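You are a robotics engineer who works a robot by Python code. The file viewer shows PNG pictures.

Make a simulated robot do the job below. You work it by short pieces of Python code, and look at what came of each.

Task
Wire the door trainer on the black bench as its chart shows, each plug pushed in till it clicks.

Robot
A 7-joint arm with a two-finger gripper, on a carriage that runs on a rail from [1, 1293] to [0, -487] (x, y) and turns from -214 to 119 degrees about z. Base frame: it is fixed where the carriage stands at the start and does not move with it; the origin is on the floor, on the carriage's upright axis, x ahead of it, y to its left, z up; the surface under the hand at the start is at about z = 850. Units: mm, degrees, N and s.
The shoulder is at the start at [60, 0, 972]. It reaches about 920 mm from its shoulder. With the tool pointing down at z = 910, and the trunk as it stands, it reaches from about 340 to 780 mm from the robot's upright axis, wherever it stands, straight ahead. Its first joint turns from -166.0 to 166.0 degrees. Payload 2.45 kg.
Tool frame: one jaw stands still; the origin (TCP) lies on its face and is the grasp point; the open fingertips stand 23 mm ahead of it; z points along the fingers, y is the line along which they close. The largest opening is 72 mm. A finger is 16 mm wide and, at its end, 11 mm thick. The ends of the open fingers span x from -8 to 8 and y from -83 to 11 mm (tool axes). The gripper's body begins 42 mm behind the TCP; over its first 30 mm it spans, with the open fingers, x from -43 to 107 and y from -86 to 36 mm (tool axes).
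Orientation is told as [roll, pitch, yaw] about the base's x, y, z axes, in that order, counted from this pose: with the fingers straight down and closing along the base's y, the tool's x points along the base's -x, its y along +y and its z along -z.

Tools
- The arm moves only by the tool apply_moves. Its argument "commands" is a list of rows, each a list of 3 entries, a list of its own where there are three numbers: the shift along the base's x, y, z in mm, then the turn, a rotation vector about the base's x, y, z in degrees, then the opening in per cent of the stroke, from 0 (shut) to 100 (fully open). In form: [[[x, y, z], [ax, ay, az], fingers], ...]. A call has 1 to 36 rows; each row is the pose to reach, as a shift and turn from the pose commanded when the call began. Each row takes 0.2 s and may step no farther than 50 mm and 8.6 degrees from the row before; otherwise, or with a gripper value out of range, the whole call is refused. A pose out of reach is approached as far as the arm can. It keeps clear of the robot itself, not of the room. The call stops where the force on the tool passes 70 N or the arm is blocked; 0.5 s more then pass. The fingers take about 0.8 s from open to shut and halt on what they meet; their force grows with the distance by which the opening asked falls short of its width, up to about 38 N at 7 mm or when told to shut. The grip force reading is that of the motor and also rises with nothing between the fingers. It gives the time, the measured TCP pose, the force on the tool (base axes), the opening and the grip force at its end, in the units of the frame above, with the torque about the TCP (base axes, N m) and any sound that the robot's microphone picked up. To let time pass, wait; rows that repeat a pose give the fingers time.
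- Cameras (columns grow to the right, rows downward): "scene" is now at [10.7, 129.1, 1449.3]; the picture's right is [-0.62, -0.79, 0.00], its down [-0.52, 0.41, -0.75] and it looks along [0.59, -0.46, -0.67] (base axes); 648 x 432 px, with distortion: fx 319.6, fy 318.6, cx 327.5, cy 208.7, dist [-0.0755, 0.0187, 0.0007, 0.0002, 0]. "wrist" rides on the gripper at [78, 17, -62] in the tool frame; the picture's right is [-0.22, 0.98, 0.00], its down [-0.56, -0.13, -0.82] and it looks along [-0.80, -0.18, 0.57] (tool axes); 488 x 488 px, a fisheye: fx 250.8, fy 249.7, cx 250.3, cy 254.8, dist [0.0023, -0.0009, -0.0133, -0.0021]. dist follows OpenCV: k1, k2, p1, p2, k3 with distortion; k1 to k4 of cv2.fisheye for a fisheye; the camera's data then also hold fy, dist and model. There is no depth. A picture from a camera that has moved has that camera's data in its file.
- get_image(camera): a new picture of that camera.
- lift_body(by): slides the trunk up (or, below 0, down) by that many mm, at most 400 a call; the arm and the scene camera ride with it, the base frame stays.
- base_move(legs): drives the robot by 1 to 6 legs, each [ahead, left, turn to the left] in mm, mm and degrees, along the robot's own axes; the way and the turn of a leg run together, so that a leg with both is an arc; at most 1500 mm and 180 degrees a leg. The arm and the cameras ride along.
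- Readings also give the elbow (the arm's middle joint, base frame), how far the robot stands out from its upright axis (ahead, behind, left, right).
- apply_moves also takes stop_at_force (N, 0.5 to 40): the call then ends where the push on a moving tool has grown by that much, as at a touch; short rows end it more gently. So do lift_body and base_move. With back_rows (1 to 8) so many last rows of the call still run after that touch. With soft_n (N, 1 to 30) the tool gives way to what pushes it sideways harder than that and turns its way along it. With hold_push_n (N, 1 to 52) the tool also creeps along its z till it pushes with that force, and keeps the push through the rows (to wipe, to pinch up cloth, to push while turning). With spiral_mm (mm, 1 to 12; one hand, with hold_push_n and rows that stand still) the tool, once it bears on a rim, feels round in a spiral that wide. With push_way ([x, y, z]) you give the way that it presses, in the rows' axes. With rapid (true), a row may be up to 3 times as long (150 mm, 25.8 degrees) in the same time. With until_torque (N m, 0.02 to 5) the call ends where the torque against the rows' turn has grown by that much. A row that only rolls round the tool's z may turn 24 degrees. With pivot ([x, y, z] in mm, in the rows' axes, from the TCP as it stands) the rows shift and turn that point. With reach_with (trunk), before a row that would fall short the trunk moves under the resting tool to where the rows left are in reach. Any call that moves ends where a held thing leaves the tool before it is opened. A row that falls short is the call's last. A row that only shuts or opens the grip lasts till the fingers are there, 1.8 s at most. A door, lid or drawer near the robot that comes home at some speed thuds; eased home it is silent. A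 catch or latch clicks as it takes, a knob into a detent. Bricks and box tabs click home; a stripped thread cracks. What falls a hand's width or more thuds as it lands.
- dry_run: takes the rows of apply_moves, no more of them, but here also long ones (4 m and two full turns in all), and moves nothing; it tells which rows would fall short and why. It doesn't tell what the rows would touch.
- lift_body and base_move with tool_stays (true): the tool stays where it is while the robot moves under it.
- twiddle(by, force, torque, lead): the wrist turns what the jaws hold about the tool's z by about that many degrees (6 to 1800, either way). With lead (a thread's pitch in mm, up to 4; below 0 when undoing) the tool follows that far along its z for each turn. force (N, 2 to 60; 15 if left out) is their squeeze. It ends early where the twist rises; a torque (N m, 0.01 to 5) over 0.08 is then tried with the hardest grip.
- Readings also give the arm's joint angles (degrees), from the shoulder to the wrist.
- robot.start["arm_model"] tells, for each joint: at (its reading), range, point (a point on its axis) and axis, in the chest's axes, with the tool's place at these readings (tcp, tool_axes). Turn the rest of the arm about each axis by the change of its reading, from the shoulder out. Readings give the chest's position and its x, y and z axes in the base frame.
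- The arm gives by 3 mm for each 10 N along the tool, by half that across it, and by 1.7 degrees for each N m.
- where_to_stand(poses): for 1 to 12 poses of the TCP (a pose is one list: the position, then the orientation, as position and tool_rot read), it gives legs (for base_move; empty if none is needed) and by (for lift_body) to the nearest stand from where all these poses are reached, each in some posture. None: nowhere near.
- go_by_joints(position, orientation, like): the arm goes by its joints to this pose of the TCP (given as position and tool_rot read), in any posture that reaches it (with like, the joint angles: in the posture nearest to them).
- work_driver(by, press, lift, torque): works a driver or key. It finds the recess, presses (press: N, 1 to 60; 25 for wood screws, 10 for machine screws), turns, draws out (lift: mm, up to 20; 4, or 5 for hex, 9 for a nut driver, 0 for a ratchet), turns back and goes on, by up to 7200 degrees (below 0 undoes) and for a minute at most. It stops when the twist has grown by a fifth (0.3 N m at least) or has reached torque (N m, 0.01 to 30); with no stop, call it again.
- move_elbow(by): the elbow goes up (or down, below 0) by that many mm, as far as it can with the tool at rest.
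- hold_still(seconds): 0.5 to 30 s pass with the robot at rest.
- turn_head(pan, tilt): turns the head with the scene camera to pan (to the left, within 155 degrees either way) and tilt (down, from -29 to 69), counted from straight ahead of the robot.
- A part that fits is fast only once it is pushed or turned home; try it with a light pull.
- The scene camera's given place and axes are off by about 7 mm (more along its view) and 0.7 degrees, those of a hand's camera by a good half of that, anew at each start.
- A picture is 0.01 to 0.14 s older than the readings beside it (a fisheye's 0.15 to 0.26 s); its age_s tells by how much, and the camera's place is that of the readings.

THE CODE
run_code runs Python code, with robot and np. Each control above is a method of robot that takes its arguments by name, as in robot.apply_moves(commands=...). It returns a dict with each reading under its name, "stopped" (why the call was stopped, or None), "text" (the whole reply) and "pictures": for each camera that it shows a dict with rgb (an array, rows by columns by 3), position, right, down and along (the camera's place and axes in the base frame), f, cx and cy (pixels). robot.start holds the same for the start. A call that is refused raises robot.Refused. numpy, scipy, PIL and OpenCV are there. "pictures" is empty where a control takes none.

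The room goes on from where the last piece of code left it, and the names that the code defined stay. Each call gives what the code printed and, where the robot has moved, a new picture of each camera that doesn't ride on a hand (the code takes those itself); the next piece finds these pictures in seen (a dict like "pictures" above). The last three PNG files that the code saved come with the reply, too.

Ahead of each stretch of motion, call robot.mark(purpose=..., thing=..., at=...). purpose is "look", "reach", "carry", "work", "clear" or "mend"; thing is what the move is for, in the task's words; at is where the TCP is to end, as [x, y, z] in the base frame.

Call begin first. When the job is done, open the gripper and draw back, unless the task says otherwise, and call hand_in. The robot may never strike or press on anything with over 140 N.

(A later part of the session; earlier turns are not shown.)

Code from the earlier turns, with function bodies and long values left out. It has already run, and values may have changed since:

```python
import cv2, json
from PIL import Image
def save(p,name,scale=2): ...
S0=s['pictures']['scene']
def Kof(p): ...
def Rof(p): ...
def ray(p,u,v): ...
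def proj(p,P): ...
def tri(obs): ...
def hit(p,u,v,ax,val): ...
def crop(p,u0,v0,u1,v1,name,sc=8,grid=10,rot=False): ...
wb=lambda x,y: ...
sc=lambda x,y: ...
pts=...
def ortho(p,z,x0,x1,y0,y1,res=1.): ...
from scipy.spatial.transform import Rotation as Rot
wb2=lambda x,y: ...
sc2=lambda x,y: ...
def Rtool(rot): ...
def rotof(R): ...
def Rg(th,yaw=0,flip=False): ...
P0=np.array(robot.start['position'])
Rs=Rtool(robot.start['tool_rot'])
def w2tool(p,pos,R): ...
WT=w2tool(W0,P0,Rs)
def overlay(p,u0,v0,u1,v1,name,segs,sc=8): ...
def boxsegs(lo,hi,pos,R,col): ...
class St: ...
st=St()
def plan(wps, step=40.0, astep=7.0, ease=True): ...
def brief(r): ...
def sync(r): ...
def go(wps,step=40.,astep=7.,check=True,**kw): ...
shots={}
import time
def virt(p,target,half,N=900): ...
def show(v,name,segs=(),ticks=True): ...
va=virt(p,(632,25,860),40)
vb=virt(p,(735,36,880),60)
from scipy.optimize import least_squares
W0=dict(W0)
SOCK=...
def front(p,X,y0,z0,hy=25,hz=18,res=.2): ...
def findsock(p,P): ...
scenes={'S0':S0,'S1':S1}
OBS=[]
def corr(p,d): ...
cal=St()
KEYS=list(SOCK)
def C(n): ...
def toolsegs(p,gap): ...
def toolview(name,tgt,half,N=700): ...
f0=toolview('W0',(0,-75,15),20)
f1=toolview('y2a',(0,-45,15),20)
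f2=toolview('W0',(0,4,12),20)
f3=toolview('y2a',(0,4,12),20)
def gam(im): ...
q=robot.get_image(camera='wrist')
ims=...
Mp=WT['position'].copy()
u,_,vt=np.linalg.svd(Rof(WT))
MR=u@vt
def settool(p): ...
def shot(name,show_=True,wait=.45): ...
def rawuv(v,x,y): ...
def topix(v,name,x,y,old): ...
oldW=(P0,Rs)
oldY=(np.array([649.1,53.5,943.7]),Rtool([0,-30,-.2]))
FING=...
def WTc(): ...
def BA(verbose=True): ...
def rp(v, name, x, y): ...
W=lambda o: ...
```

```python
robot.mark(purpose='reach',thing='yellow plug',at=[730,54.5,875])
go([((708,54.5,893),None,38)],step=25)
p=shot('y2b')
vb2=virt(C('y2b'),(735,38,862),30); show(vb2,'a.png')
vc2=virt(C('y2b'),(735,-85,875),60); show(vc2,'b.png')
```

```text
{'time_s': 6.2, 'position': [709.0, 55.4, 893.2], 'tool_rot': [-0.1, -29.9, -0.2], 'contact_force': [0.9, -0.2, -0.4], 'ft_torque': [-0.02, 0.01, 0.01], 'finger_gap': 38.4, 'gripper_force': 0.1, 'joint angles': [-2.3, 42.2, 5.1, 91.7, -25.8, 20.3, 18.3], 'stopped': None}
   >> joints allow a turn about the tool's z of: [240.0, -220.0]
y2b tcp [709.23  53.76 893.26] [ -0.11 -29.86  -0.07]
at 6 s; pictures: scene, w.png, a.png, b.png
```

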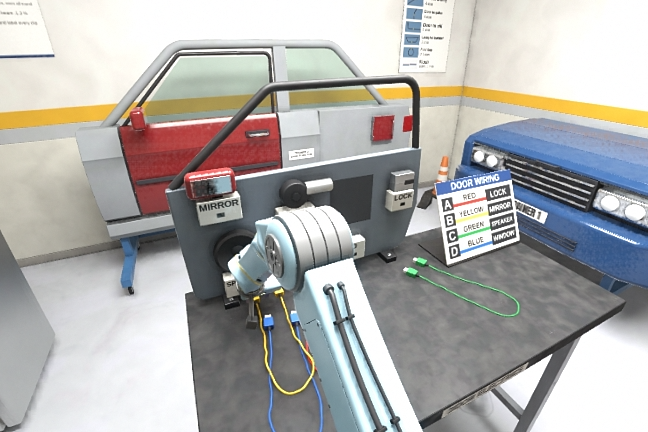

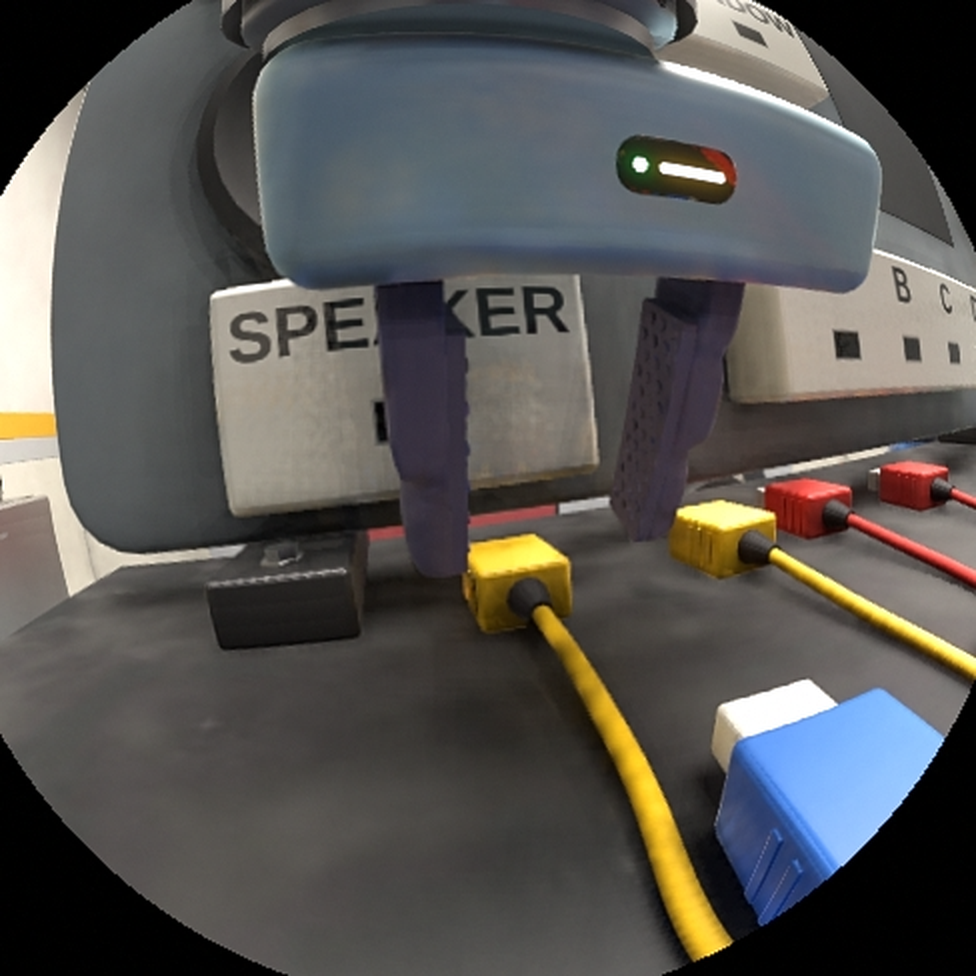

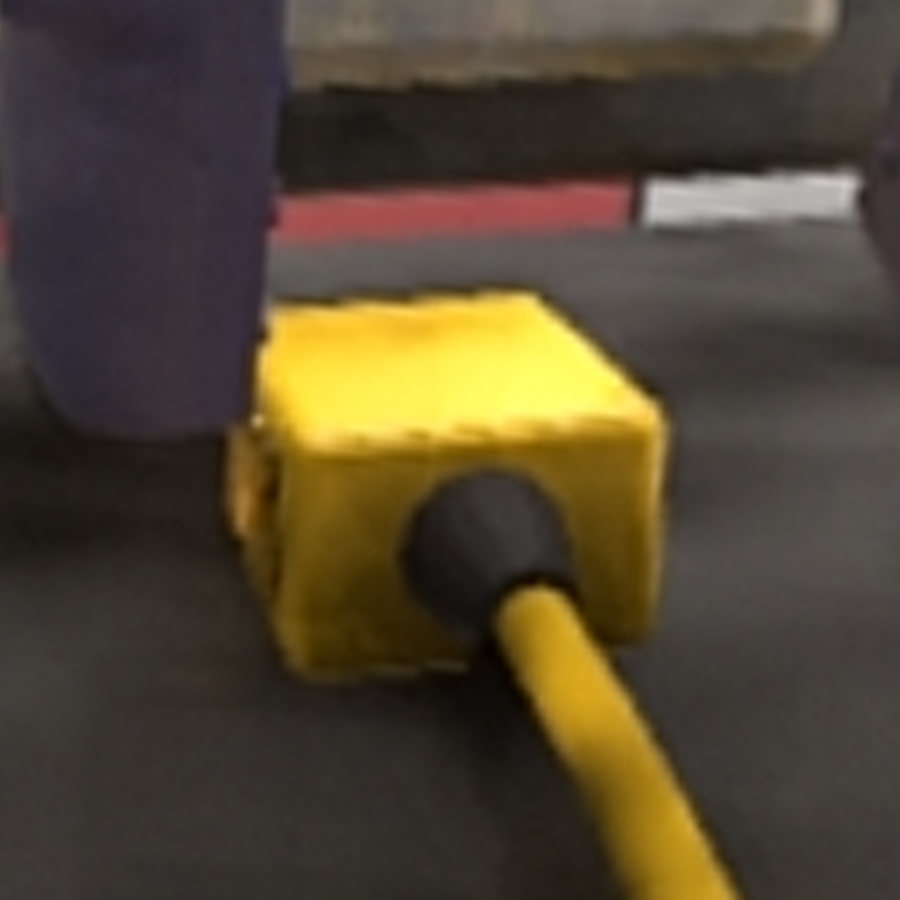

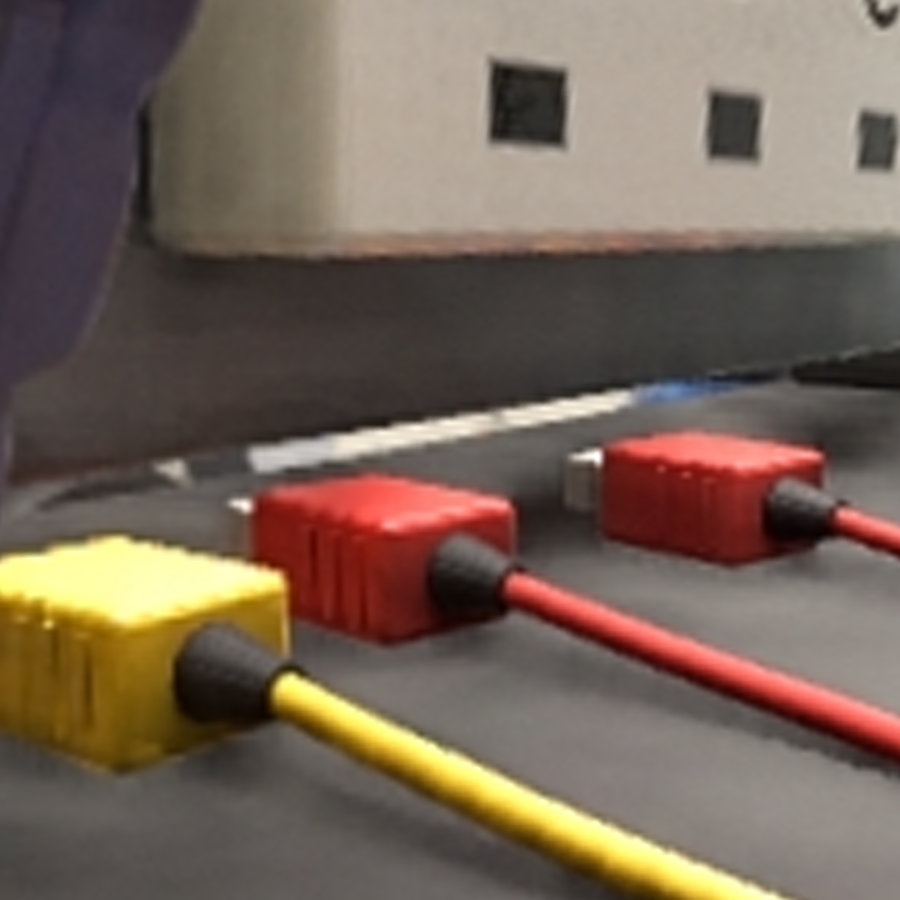

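```python
from scipy.spatial import ConvexHull
def addsock(n,keys):
    for k in keys.split():
        f,im=findsock(C(n),SOCK[k])
        if f:
            OBS[:]=[o for o in OBS if not(o[0]==n and o[1]==k)]; OBS.append((n,k,f['uv'])); print(n,k,(f['Q']-SOCK[k]).round(2),round(f['w'],1),round(f['h'],1))
        else: print(n,k,'not found')
addsock('y2b','A B C'); BA()
DIM=np.array([30.,24,15]); RR_=1.5
def poseR(q): return Rot.from_euler('ZYX',[q[3],q[4],q[5]],degrees=True).as_matrix()
SG=np.array([[i,j,k] for i in(-1,1) for j in(-1,1) for k in(-1,1)],float)
def sil(o,q,dim):
    # silhouette samples of a rounded block: (inner-block coords in +-1, outward normal in the world)
    R=poseR(q); h=dim/2-RR_; V=q[:3]+(SG*h)@R.T
    a=q[:3]-o; a/=np.linalg.norm(a); e1=np.cross(a,[0,0,1.]); e1/=np.linalg.norm(e1); e2=np.cross(a,e1)
    D=V-o; xy=np.c_[D@e1,D@e2]/(D@a)[:,None]; hv=ConvexHull(xy).vertices; out=[]
    for i,j in zip(hv,np.roll(hv,-1)):
        n=np.cross(D[i],D[j]); n/=np.linalg.norm(n)
        if n@(q[:3]-o)>0: n=-n
        m=max(2,int(np.linalg.norm(xy[i]-xy[j])*np.linalg.norm(q[:3]-o)/1.2))
        for t in np.linspace(.08,.92,m): out.append((SG[i]*(1-t)+SG[j]*t,n))
    return np.array([a for a,b in out]),np.array([b for a,b in out])
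def isc(c,col):
    r,g,b=c/(c.max()+8)
    return {'y':min(r,g*1.25)-b,'r':r-max(g,b),'b':b-r,'g':g-max(r,b)}[col]
def edges(p,q,dim,col,rng):
    o=p['position']; S,N=sil(o,q,dim); X=q[:3]+(S*(dim/2-RR_))@poseR(q).T+N*RR_
    px=np.linalg.norm(q[:3]-o)/p['f']; wd=max(2*px,.8); ds=.1
    s=np.arange(-rng-wd-.3,rng+wd+.3,ds); k=int(wd/ds)
    uv=proj(p,X[:,None]+s[None,:,None]*N[:,None]).astype(np.float32)
    I=cv2.remap(p['rgb'].astype(np.float32),uv[...,0],uv[...,1],cv2.INTER_LINEAR); out=[]
    for i in range(len(X)):
        c=np.array([isc(v,col) for v in I[i]]); d=c[:-2*k]-c[2*k:]; j=np.argmax(d)
        if d[j]<.22 or c[j]<.3 or j==0 or j==len(d)-1: continue
        if I[i,j+2*k].max()<1: continue
        j0=max(0,j-k//2); a,b=I[i,j0],I[i,j+2*k]; t=(I[i,j0:j+2*k+1]-b)@(a-b)/((a-b)@(a-b))
        m=np.nonzero(t>=.5)[0][-1]; m=min(m,len(t)-2); ss=s[j0+m]+ds*(t[m]-.5)/max(t[m]-t[m+1],1e-6)
        Xe=X[i]+ss*N[i]; dd=(Xe-o)/np.linalg.norm(Xe-o); n=N[i]-dd*(N[i]@dd)
        out.append((S[i],n/np.linalg.norm(n),Xe,px))
    return out
def eres(E,q,dim):
    if not E: return np.zeros(0)
    S=np.array([e[0] for e in E]);N=np.array([e[1] for e in E]);Xe=np.array([e[2] for e in E]);px=np.array([e[3] for e in E])
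    X=q[:3]+(S*(dim/2-RR_))@poseR(q).T
    return (((X-Xe)*N).sum(1)+RR_)/(.4*px)
def plugsegs(q,dim=None,col=(255,0,255),nose=True):
    dim=DIM if dim is None else dim
    s=boxsegs(-dim/2,dim/2,q[:3],poseR(q),col)
    if nose: s+=boxsegs((dim[0]/2,-8,-4.5),(dim[0]/2+12,8,4.5),q[:3],poseR(q),(0,255,255))
    return s
PL={'y2':[743.5,39.5,857.5,-1.5,0,0],'y1':[742,-31,857.5,0,0,0],'r2':[751,-83,857.5,-4,0,0],'r1':[738,-153,857.5,-6,0,0],'b2':[632,28,857.5,-10,0,0],'b1':[618,-40,857.5,-10,0,0]}
PL={k:np.array(v,float) for k,v in PL.items()}
views={'y2':['y2a','y2b'],'y1':['y2a','y2b'],'r2':['y2a','y2b'],'r1':['y2a','y2b'],'b2':['y2a','y2b'],'b1':['y2a']}
for rng in (4,3,2,1.5,1.2):
    E={k:sum([edges(C(n),PL[k],DIM,k[0],rng) for n in views[k]],[]) for k in PL}
    ks=list(PL)
    def un(x): return {k:np.r_[x[4+3*i:6+3*i],x[3],x[6+3*i],0,0] for i,k in enumerate(ks)}
    def rs(x):
        Q=un(x); return np.concatenate([eres(E[k],Q[k],x[:3]) for k in ks]+[(x[:3]-[30,24,15])/1.])
    x0=np.r_[DIM,PL['y2'][2],np.array([PL[k][[0,1,3]] for k in ks]).ravel()]
    o=least_squares(rs,x0,loss='cauchy'); DIM=o.x[:3].copy(); PL=un(o.x)
print(DIM.round(2),{k:(v[:4].round(1).tolist(),len(E[k])) for k,v in PL.items()},np.median(abs(o.fun)))
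def sheet(items,name='a.png',half=28,N=450):
    T=[show(virt(C(n),q[:3],half,N),None,plugsegs(q)) for n,q in items]
    while len(T)%3 and len(T)>3: T.append(T[0]*0)
    Image.fromarray(np.vstack([np.hstack(T[i:i+3]) for i in range(0,len(T),3)])).save(name)
sheet([('y2a',PL['y2']),('y2b',PL['y2']),('y2a',PL['b2']),('y2b',PL['b2']),('y2b',PL['r2']),('y2b',PL['r1'])])
```

```text
y2b A [ 0.   -2.14 -0.36] 17.6 10.6
y2b B [ 0.   -2.47 -0.44] 17.7 10.8
y2b C [ 0.   -2.68 -0.46] 17.7 10.8
wrist [-3.15 -2.95  1.18  0.    0.38 -0.19] [0.36 1.2  1.13 0.1  0.13 0.08] scene [ 2.31 -1.85 -4.06 -0.16 -0.06 -0.16] rms px 0.06 slope 2.8 [1.1  3.74 1.   1.16] fg [ 7.2  0.5 20.2] cam [ 79.8  14.6 -59.7]
{'A': [734.9, -101.7, 921.3], 'B': [734.8, -159.7, 921.3], 'C': [734.6, -217.8, 921.3], 'D': [734.4, -275.9, 921.3], 'SPK': [735.4, 61.7, 906.0], 'WIN': [734.9, -98.6, 1071.1], 'MIR': [735.5, 91.7, 1136.1], 'LOCK': [734.0, -438.8, 1061.4]}
[29.22 23.15 16.59] {'y2': ([735.5, 39.6, 860.7, -0.3], 99), 'y1': ([735.5, -29.5, 860.7, -0.7], 101), 'r2': ([743.3, -80.6, 860.7, -7.9], 127), 'r1': ([731.0, -148.7, 860.7, -9.0], 118), 'b2': ([629.2, 29.2, 860.7, -11.5], 104), 'b1': ([615.1, -38.0, 860.7, -7.9], 69)} 0.7751042125265958
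at 6 s; pictures: a.png
```

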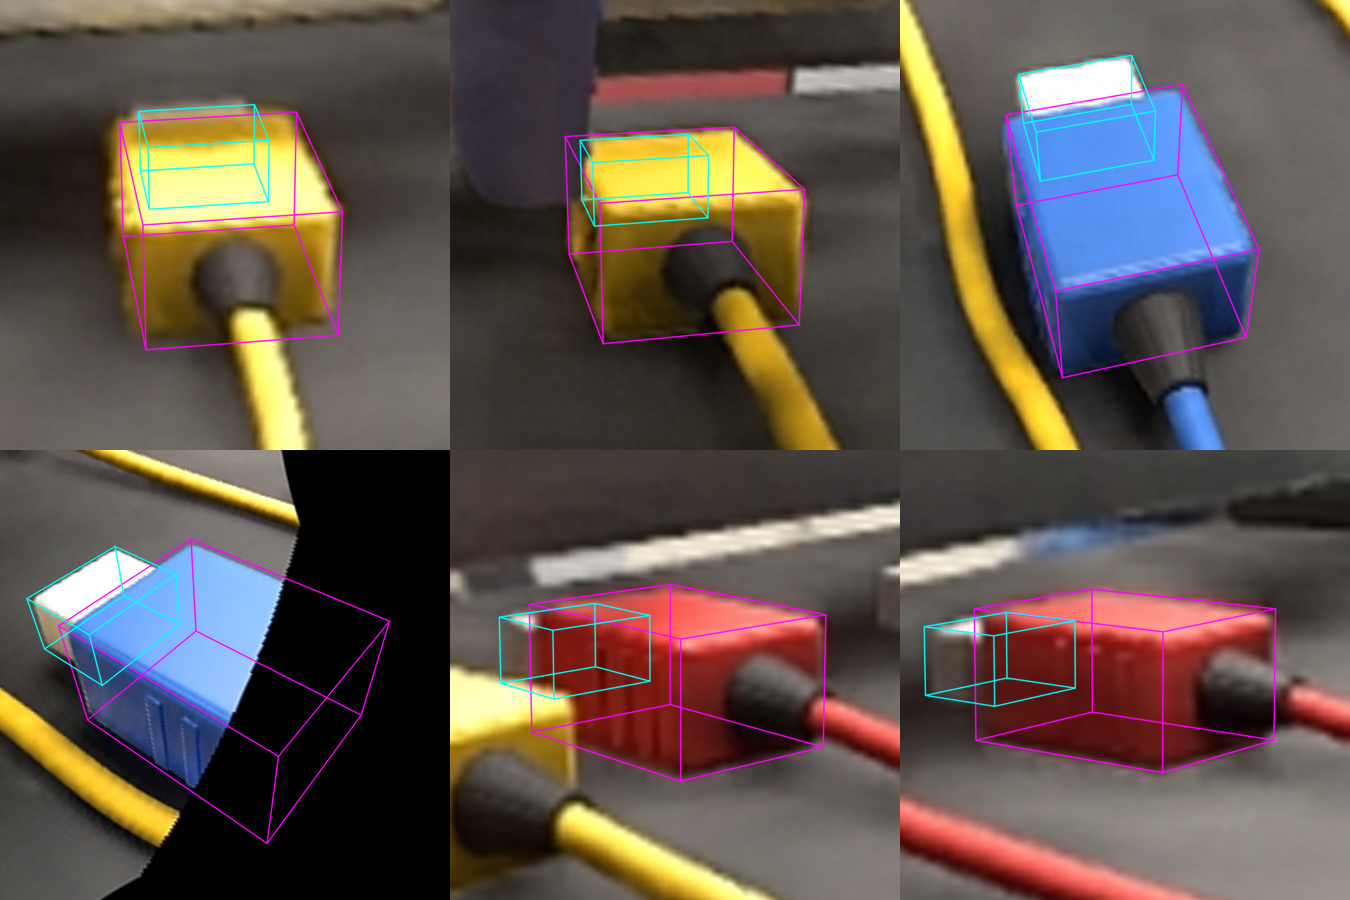

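```python
p=shot('y2b2',False); print(np.abs(p['rgb'].astype(int)-shots['y2b']['rgb']).mean())
print(st.last['text'])
r=robot.dry_run(commands=[[[0,0,0],[0,0,0],st.g]]); print(r)
for n in ('y2a','y2b2'):
    q=PL['y2'].copy()
    for rng in (2,1.5,1.2):
        E=edges(C(n),q,DIM,'y',rng); o=least_squares(lambda x:eres(E,np.r_[x[0],x[1],q[2],x[2],0,0],DIM),q[[0,1,3]],loss='cauchy'); q[[0,1,3]]=o.x
    print(n,q.round(1))
```

```text
y2b2 tcp [709.23  53.76 893.26] [ -0.11 -29.86  -0.07]
2.0114062639971335
time_s: 6.2
position: [709.0, 55.4, 893.2]
tool_rot: [-0.1, -29.9, -0.2]
contact_force: [0.9, -0.2, -0.4]
ft_torque: [-0.02, 0.01, 0.01]
finger_gap: 38.4
gripper_force: 0.1
joint angles: [-2.3, 42.2, 5.1, 91.7, -25.8, 20.3, 18.3]
elbow: [359.7, 17.2, 1244.4]
joints allow a turn about the tool's z of: [240.0, -220.0]
trunk travel left (down, up): [-455.0, 135.0]
robot x, y, heading: [-0.1, 4.9, -0.2]
stands out: [727.0, 228.0, 1504.0, 697.0]
chest position: [0.8, -1.2, 971.7]
chest axes: [[1.0, 0.0, -0.0002], [0.0, 1.0, 0.0], [0.0002, 0.0, 1.0]]
head pan, tilt: [-24.9, 26.0]
{'stopped': None, 'text': 'every row is in reach', 'every row is in reach': '', 'pictures': {}}
y2a [736.8  40.2 860.7   1.7   0.    0. ]
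y2b2 [7.349e+02 3.950e+01 8.607e+02 3.000e-01 0.000e+00 0.000e+00]
at 6 s; pictures: scene
```

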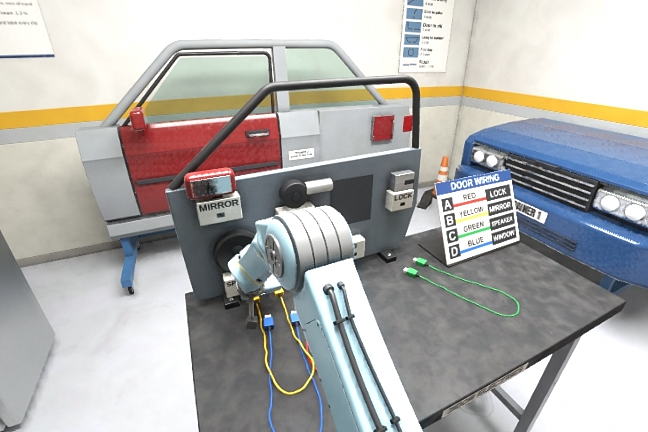

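```python
def line(pts_steps,g=None):
    # rows through points with the given step lengths (no turn)
    rows=[];cur=st.P.copy(); gg=st.g if g is None else g/72*100
    for P,s in pts_steps:
        P=np.array(P,float); n=max(1,int(np.ceil(np.linalg.norm(P-cur)/s-1e-6)))
        for i in range(1,n+1): rows.append([list(map(float,cur+(P-cur)*i/n-st.P)),[0,0,0],float(gg)])
        cur=P
    return rows,cur,gg
def run(rows,P,g,R=None,**kw):
    r=robot.apply_moves(commands=rows,**kw); st.last=r; st.g=g
    if r['stopped'] or 'hold_push_n' in kw: sync(r)
    else:
        st.P=np.array(P,float)
        if R is not None: st.R=R
    brief(r); return r
r=run(*line([((721,54,881),5),((724,54,878),2),((724,54,875),.75)]),stop_at_force=3)
p=shot('y2c')
```

```text
{'time_s': 7.8, 'position': [720.3, 54.0, 882.0], 'tool_rot': [-0.1, -30.0, -0.1], 'contact_force': [0.1, 0.2, 0.5], 'ft_torque': [0.01, -0.01, -0.02], 'finger_gap': 38.4, 'gripper_force': 0.0, 'joint angles': [-2.2, 44.5, 5.1, 89.2, -25.8, 20.4, 18.0], 'stopped': "stopped in row 6: the force on the tool changed by as much as was asked; the commanded pose now lies on the row's line, as far along as the tool got"}
   >> joints allow a turn about the tool's z of: [240.0, -220.0]
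   >> stopped in row 6: the force on the tool changed by as much as was asked; the commanded pose now lies on the row's line, as far along as the tool got
y2c tcp [720.56  54.36 883.28] [ -0.08 -29.99  -0.09]
at 8 s; pictures: scene, w.png
```

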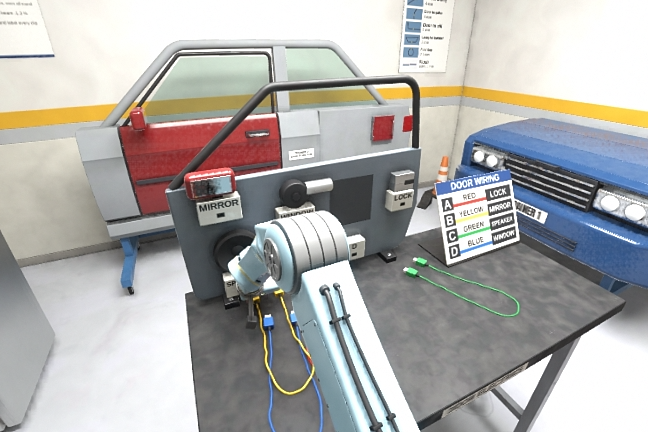

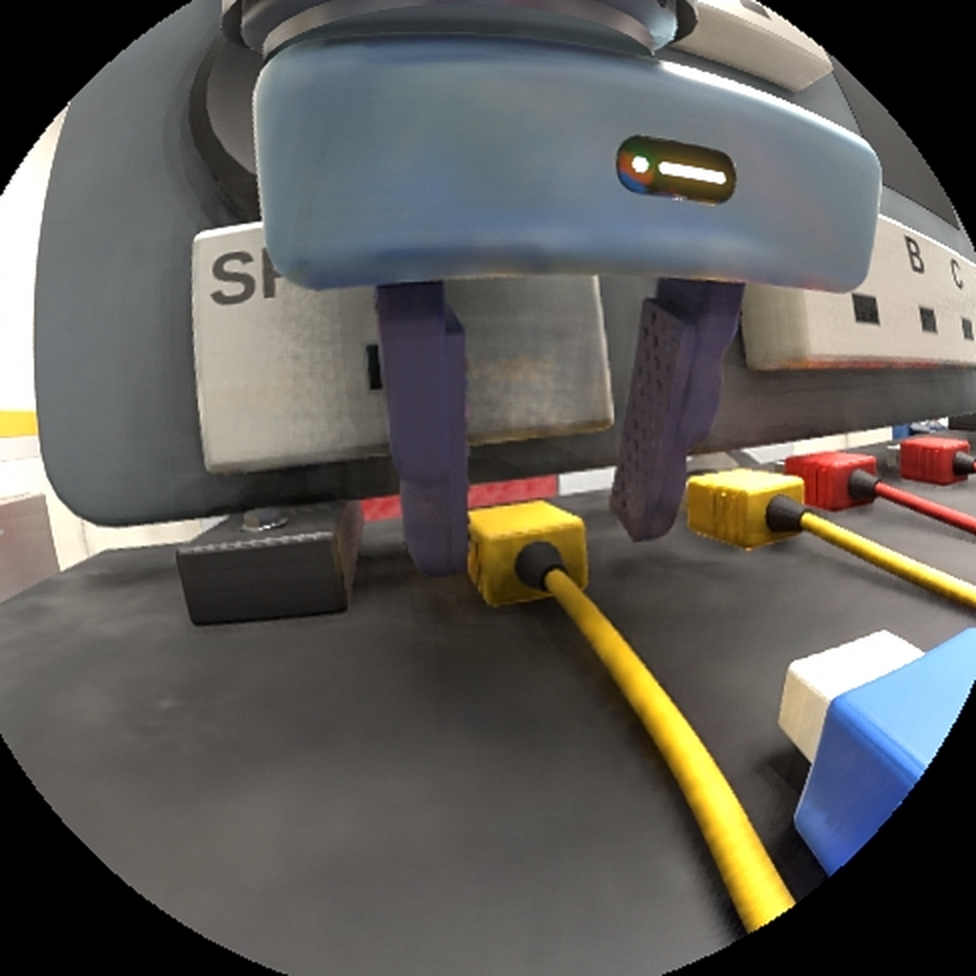

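```python
r=run(*line([(st.P+[-.3,0,-7],.6)]),stop_at_force=4)
p=shot('y2d')
```

```text
{'time_s': 10.5, 'position': [720.3, 55.0, 873.8], 'tool_rot': [-0.1, -29.9, -0.2], 'contact_force': [0.6, 0.8, -0.6], 'ft_torque': [0.02, -0.01, 0.01], 'finger_gap': 38.4, 'gripper_force': 0.1, 'joint angles': [-2.5, 45.1, 4.8, 89.3, -25.7, 19.6, 18.4], 'stopped': None}
   >> joints allow a turn about the tool's z of: [240.0, -220.0]
y2d tcp [720.24  53.5  874.36] [ -0.1  -29.86  -0.06]
at 11 s; pictures: scene, w.png
```

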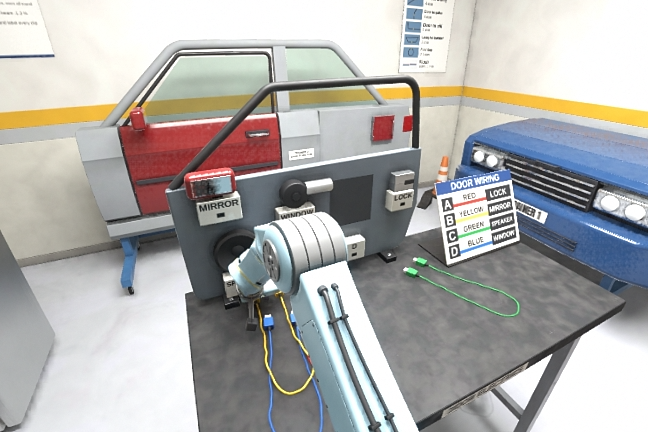

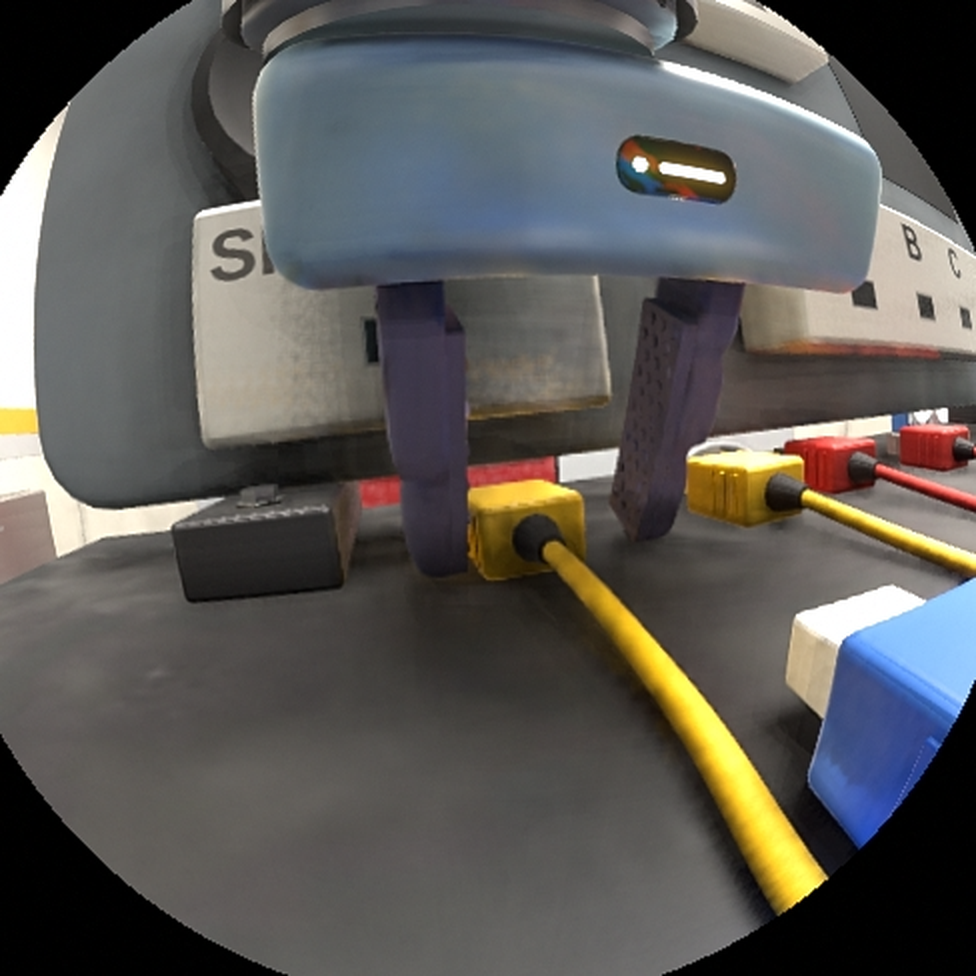

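```python
def grip(gap,n=1):
    g=gap/72*100; r=robot.apply_moves(commands=[[[0,0,0],[0,0,0],g]]*n); st.g=g; st.last=r; brief(r); return r
def fitplug(n,q,col,free=(0,1,3),rngs=(3,2,1.5,1.2),prior=None):
    q=np.array(q,float); q0=q.copy(); free=list(free); ns=[n] if isinstance(n,str) else n
    for rng in rngs:
        E=sum([edges(C(m),q,DIM,col,rng) for m in ns],[])
        def rs(x):
            qq=q.copy(); qq[free]=x; r_=eres(E,qq,DIM)
            return r_ if prior is None else np.r_[r_,np.repeat((x-q0[free])/np.array(prior)/3,9)]
        o=least_squares(rs,q[free],loss='cauchy'); q[free]=o.x
    print('fit',n,q.round(2),len(E),np.median(abs(o.fun[:len(E)])).round(2)); return q
q0=fitplug('y2d',PL['y2'],'y',(0,1,2,3))
grip(0)
p=shot('y2e')
q1=fitplug('y2e',q0+[0,2.5,0,0,0,0],'y',(0,1,2,3))
sheet([('y2d',q0),('y2e',q1)],N=600)
print(p['R'].T@(q1[:3]-p['tcp']), q1[:3]-p['tcp'])
```

```text
fit y2d [733.2   39.1  859.76  -3.94   0.     0.  ] 59 0.63
{'time_s': 11.3, 'position': [720.2, 54.9, 873.9], 'tool_rot': [-0.1, -29.9, -0.1], 'contact_force': [-0.2, -0.8, -0.3], 'ft_torque': [-0.05, -0.03, 0.02], 'finger_gap': 22.9, 'gripper_force': 38.0, 'joint angles': [-2.5, 45.1, 4.7, 89.3, -25.7, 19.6, 18.4], 'stopped': None}
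   >> mean force: [-0.15, -0.24, -0.1]
   >> joints allow a turn about the tool's z of: [240.0, -220.0]
y2e tcp [720.14  53.49 874.47] [ -0.11 -29.86  -0.05]
fit y2e [7.3271e+02 4.2280e+01 8.6087e+02 6.7000e-01 0.0000e+00 0.0000e+00] 50 0.4
[ -4.14613665 -11.15966589  18.08011667] [ 12.57748111 -11.2060862  -13.59594836]
at 11 s; pictures: scene, w.png, a.png
```

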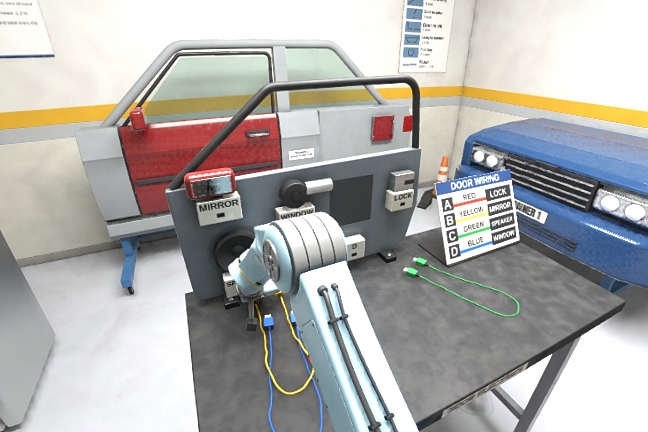

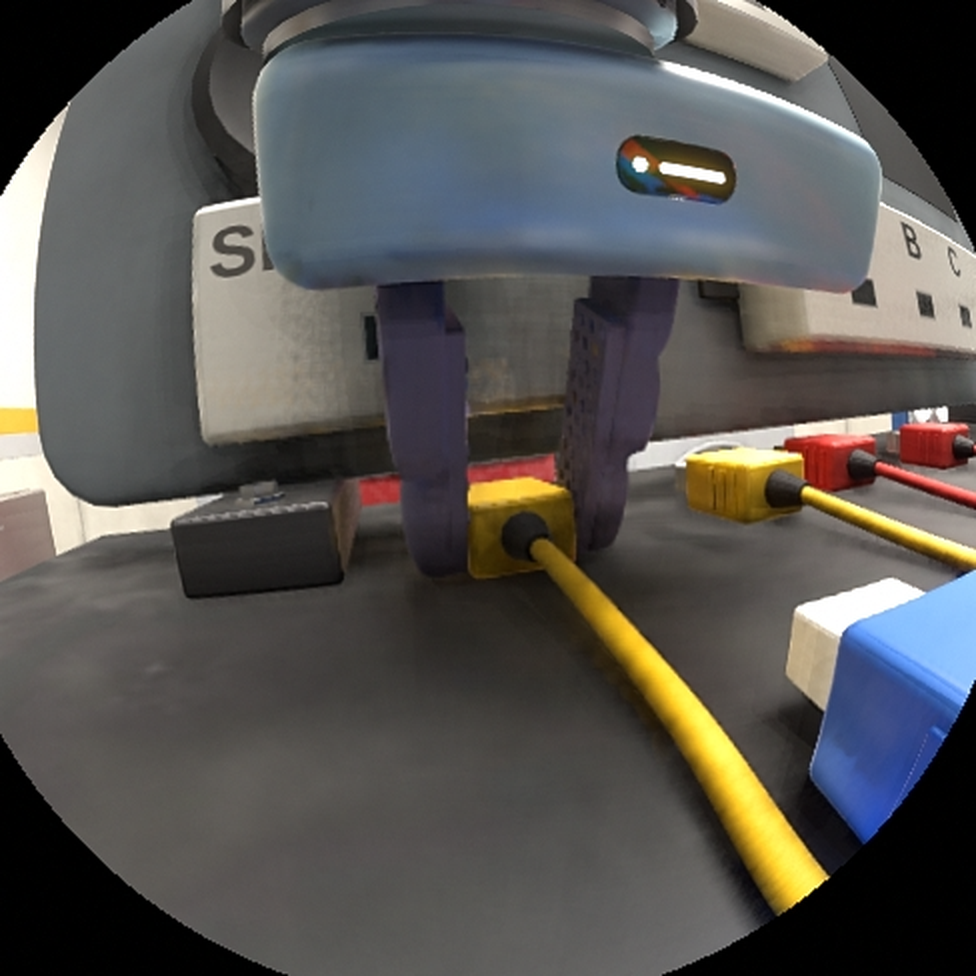

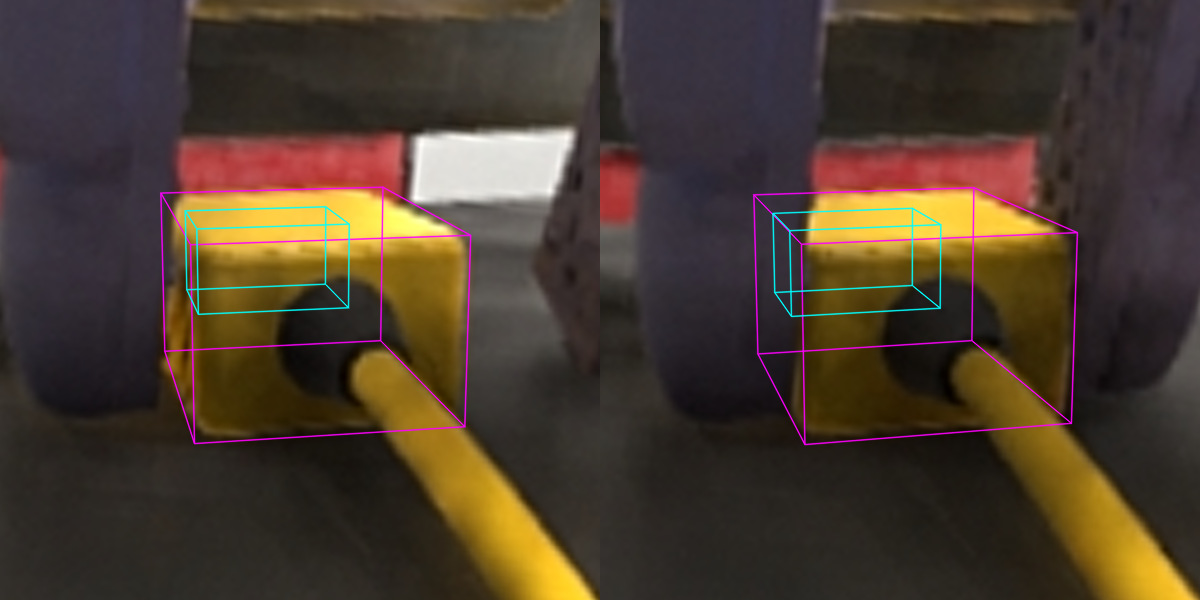

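```python
def go(wps,step=40.,astep=7.,check=True,settle=1,**kw):
    rows,P,R,g=plan(wps,step,astep); rows+= [rows[-1]]*settle
    if check:
        t=robot.dry_run(commands=rows)['text']
        if 'every row is in reach' not in t: raise RuntimeError(t)
    return run(rows,P,g,R,**kw)
OFF=np.array([13.,-11.5,-13.8])
def lookpose(k,off): return SOCK[k]-off+[-27-15,10,-14]
robot.mark(purpose='carry',thing='yellow plug',at=list(SOCK['MIR']-OFF-[15,0,0]))
go([((700,55,881),Rg(30),None),((675,60,903),None,None),((655,85,1010),None,None),(lookpose('MIR',OFF),None,None)],step=30,settle=2)
p=shot('m1')
S3=robot.get_image(camera='scene')['pictures']['scene']; crop(S3,150,130,400,432,'a.png',4)
```

```text
{'time_s': 13.8, 'position': [679.7, 112.8, 1136.7], 'tool_rot': [-0.1, -29.9, -0.1], 'contact_force': [0.0, 0.1, -0.1], 'ft_torque': [-0.01, -0.04, -0.04], 'finger_gap': 22.9, 'gripper_force': 38.2, 'joint angles': [-7.5, 26.9, 7.5, 73.9, -28.9, 59.4, 3.0], 'stopped': None}
   >> mean force: [0.65, 0.46, 0.41]
   >> joints allow a turn about the tool's z of: [270.0, -190.0]
m1 tcp [ 681.37  112.63 1136.64] [ -0.2  -29.89   0.09]
at 14 s; pictures: scene, w.png, a.png
```

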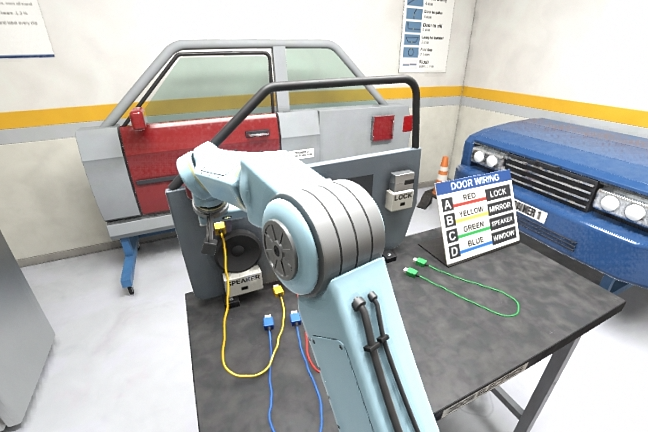

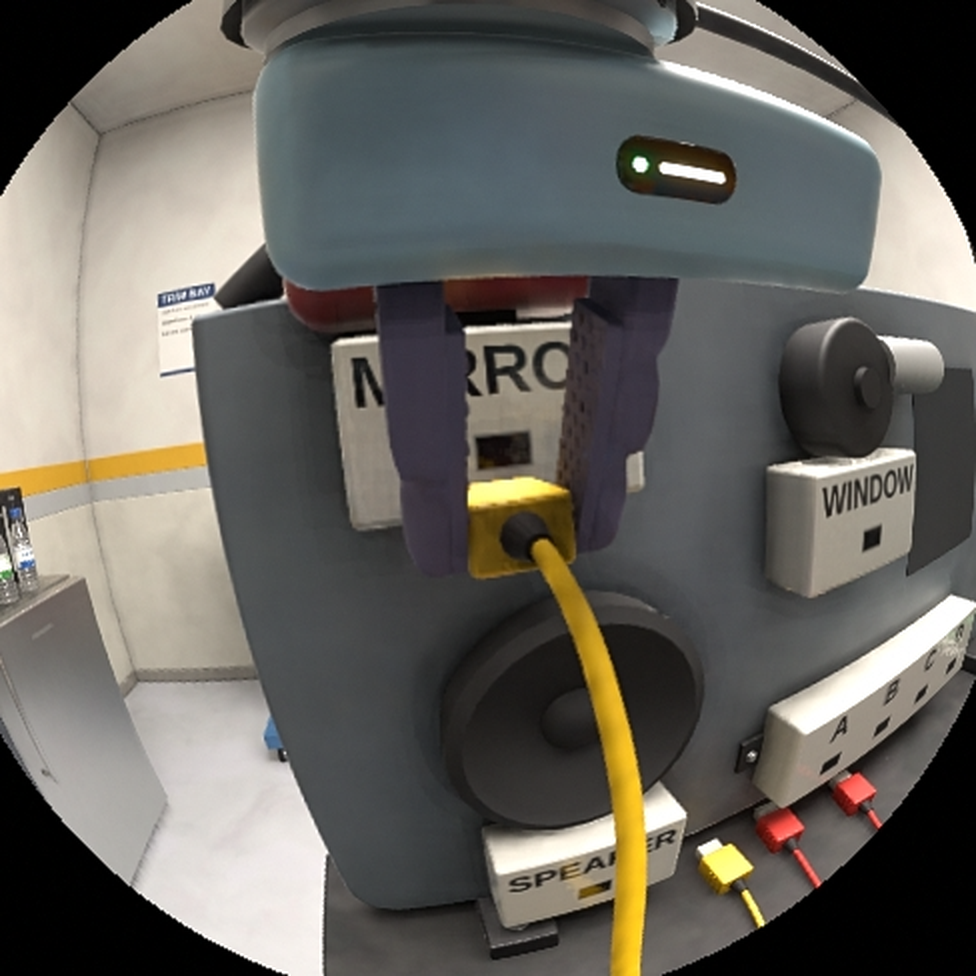

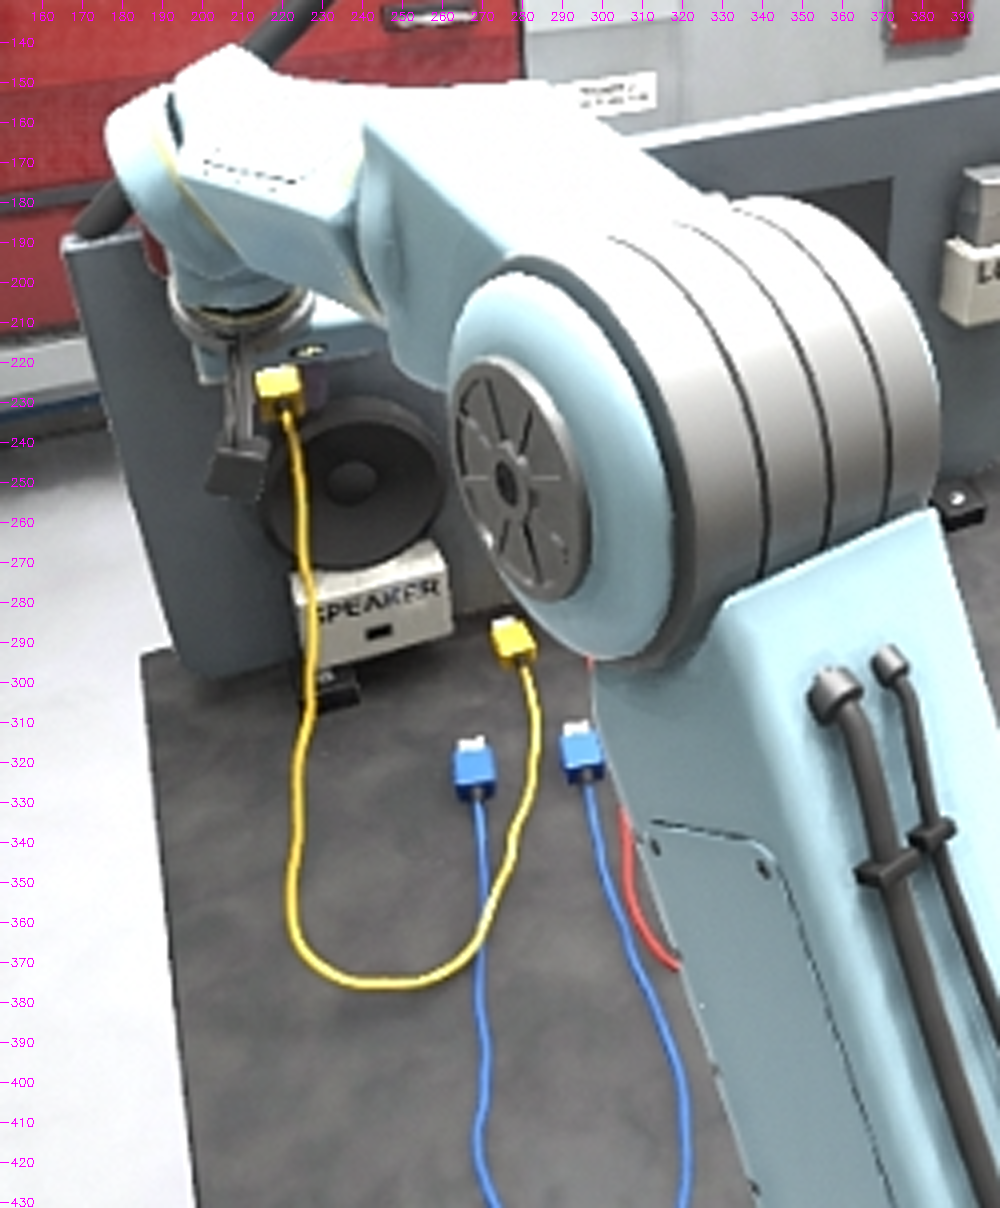

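```python
cal.e={}
def BA(verbose=True):
    names=sorted({o[0] for o in OBS})
    def unpack(x):
        dw,ds=x[:6],x[6:12]; a,b=x[12:14]; yz=x[14:30].reshape(8,2); fg=x[30:33]; e=x[33:].reshape(-1,6)
        S={k:np.array([a+b*(yz[i,0]+150)/1000,*yz[i]]) for i,k in enumerate(KEYS)}
        return dw,ds,S,e,fg
    def res(x):
        dw,ds,S,e,fg=unpack(x); out=[]
        cams={n:corr(shots[n],dw+e[i]) if n in shots else corr(scenes[n],ds+e[i]) for i,n in enumerate(names)}
        for n,k,uv in OBS: out+=list((proj(cams[n],S[k])-uv)/.2)
        t=corr(WT,dw)
        for k,g,uv in FING:
            X=np.array([fg[0]*(1 if k=='near' else -1),-g-fg[1] if g else fg[1],fg[2]]); out+=list((proj(t,X)-uv)/.6)
        out+=list((fg-[7.8,.2,21.3])/[.5,.4,1.5])
        out+=list(dw/[3,3,3,.35,.35,.35])+list(ds/[5,5,7,.5,.5,.5])+list((e/[.6,.6,.6,.1,.1,.1]).ravel())
        out+=[(S[k][2]-S['A'][2])/.05 for k in 'BCD']+[(S['A'][1]-2*S['B'][1]+S['C'][1])/.05,(S['B'][1]-2*S['C'][1]+S['D'][1])/.05]
        return np.array(out)
    x0=np.r_[cal.w,cal.s,SOCK['B'][0],0,np.array([SOCK[k][1:] for k in KEYS]).ravel(),7.8,.2,21,np.zeros(6*len(names))]
    o=least_squares(res,x0,loss='soft_l1',f_scale=2.); dw,ds,S,e,fg=unpack(o.x); cal.w,cal.s=dw,ds; cal.e=dict(zip(names,e))
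    for k in S: SOCK[k]=S[k]
    if verbose:
        print('wrist',dw.round(2),'rms px',(np.sqrt(np.mean(o.fun[:2*len(OBS)]**2))*.2).round(2),'slope',o.x[13].round(1),'fg',fg.round(1),'cam',WTc()['position'].round(1))
        print({k:v.round(1).tolist() for k,v in S.items()})
np.set_printoptions(suppress=True,linewidth=160)
addsock('m1','MIR WIN A B SPK'); BA(); print({k:v.round(2) for k,v in cal.e.items()})
def measure(n,k,col,off):
    # plug and slot in one picture
    p=shots[n]; q=fitplug(n,np.r_[p['tcp']+off,0,0,0],col,(0,1,2),prior=[1.5,.5,1.5])
    e=cal.e.get(n,np.zeros(6)); dx=(Rof(p)@e[:3])[0]
    f,im=findsock(C(n),SOCK[k]-[dx,0,0])
    print('plug-tcp',(q[:3]-p['tcp']).round(2),'slot',f['Q'].round(2),round(f['w'],1),round(f['h'],1),'slot-plug',(f['Q']-q[:3]).round(2))
    Q=f['Q']; segs=plugsegs(q)+boxsegs((0,-8.8,-5.3),(0,8.8,5.3),Q,np.eye(3),(0,255,0))
    show(virt(C(n),q[:3]+[0,0,6],26,900),'a.png',segs)
    return q,Q
q,Q=measure('m1','MIR','y',OFF)
```

```text
m1 MIR [ 0.   -1.2   0.59] 17.4 10.4
m1 WIN [ 0.   -1.22  0.44] 17.3 10.5
m1 A [ 0.   -0.22  0.82] 17.1 10.0
m1 B [0.   0.14 0.99] 17.0 10.0
m1 SPK [ 0.   -1.37  0.87] 17.4 10.3
wrist [-2.99 -3.    1.49  0.04  0.29 -0.18] rms px 0.06 slope 3.1 fg [ 7.2  0.5 20.4] cam [ 79.5  14.7 -59.5]
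{'A': [734.9, -102.1, 921.2], 'B': [734.7, -160.3, 921.2], 'C': [734.5, -218.4, 921.2], 'D': [734.4, -276.6, 921.2], 'SPK': [735.4, 60.7, 906.4], 'WIN': [734.9, -99.4, 1071.1], 'MIR': [735.5, 90.8, 1136.3], 'LOCK': [733.9, -439.5, 1060.9]}
{'S0': array([-0.06, -0.02, -0.15, -0.01, -0.02,  0.02]), 'S1': array([ 0.09, -0.01,  0.13, -0.  ,  0.02, -0.02]), 'W0': array([ 0.11,  0.11,  0.03, -0.04,  0.04,  0.04]), 'm1': array([ 0.34, -0.15,  0.02,  0.04,  0.  , -0.  ]), 'y2a': array([-0.63, -0.14, -0.2 ,  0.01, -0.03, -0.03]), 'y2b': array([ 0.12,  0.15,  0.07, -0.01,  0.01, -0.02])}
fit m1 [ 694.72  101.23 1122.87    0.      0.      0.  ] 38 0.57
plug-tcp [ 13.34 -11.4  -13.76] slot [ 735.45   90.44 1136.55] 17.4 10.4 slot-plug [ 40.73 -10.79  13.67]
at 14 s; pictures: a.png
```

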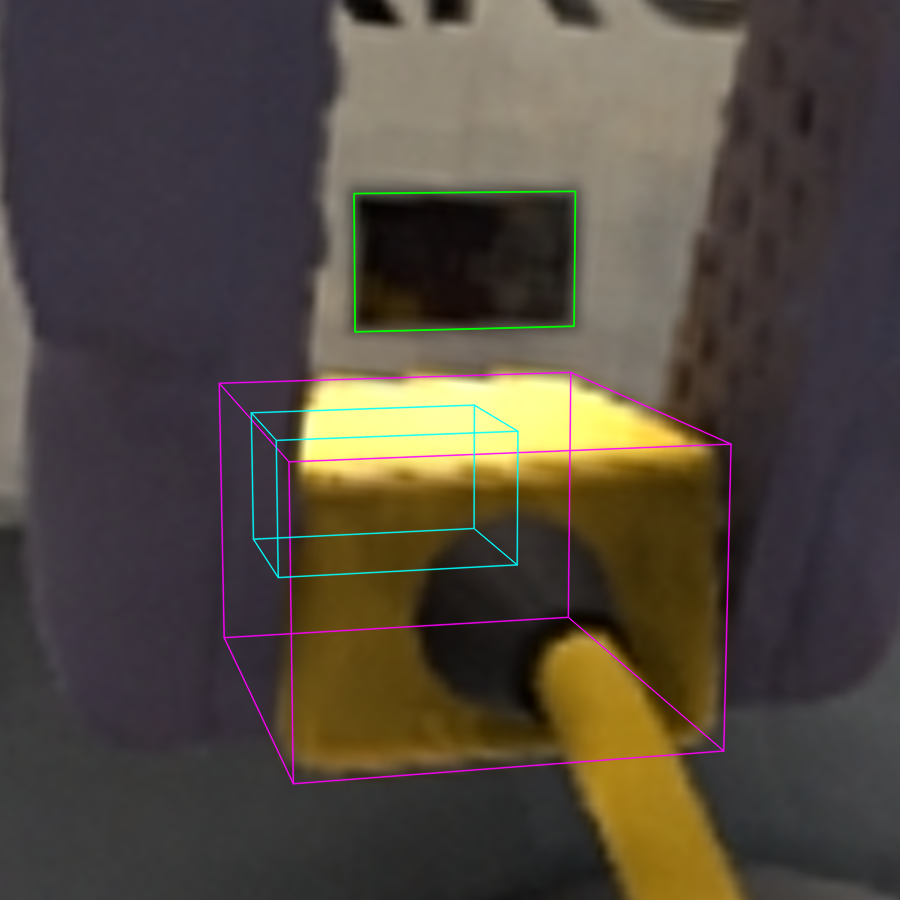

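```python
d=Q-q[:3]; base=st.P.copy(); home=base+d-[DIM[0]/2,0,0]; print('home',home)
robot.mark(purpose='work',thing='yellow plug into MIRROR',at=list(home))
r=run(*line([(home-[19,0,0],4.5),(home-[14,0,0],2.5),(home-[0,0,0],1.2)]),stop_at_force=8)
print('short of home',(home-r['position']).round(1))
p=shot('m2')
```

```text
home [ 706.58328347  102.44301388 1149.58461629]
{'time_s': 17.4, 'position': [698.2, 104.3, 1150.1], 'tool_rot': [-0.1, -29.9, 0.0], 'contact_force': [1.4, 0.2, 2.3], 'ft_torque': [-0.02, -0.09, 0.02], 'finger_gap': 22.9, 'gripper_force': 38.1, 'joint angles': [-6.4, 29.2, 7.5, 67.7, -29.2, 63.6, -0.7], 'stopped': "stopped in row 16: the force on the tool changed by as much as was asked; the commanded pose now lies on the row's line, as far along as the tool got"}
   >> joints allow a turn about the tool's z of: [260.0, -180.0]
   >> stopped in row 16: the force on the tool changed by as much as was asked; the commanded pose now lies on the row's line, as far along as the tool got
short of home [ 8.4 -1.9 -0.5]
m2 tcp [ 699.29  102.53 1151.27] [ -0.13 -29.98   0.04]
at 17 s; pictures: scene, w.png
```

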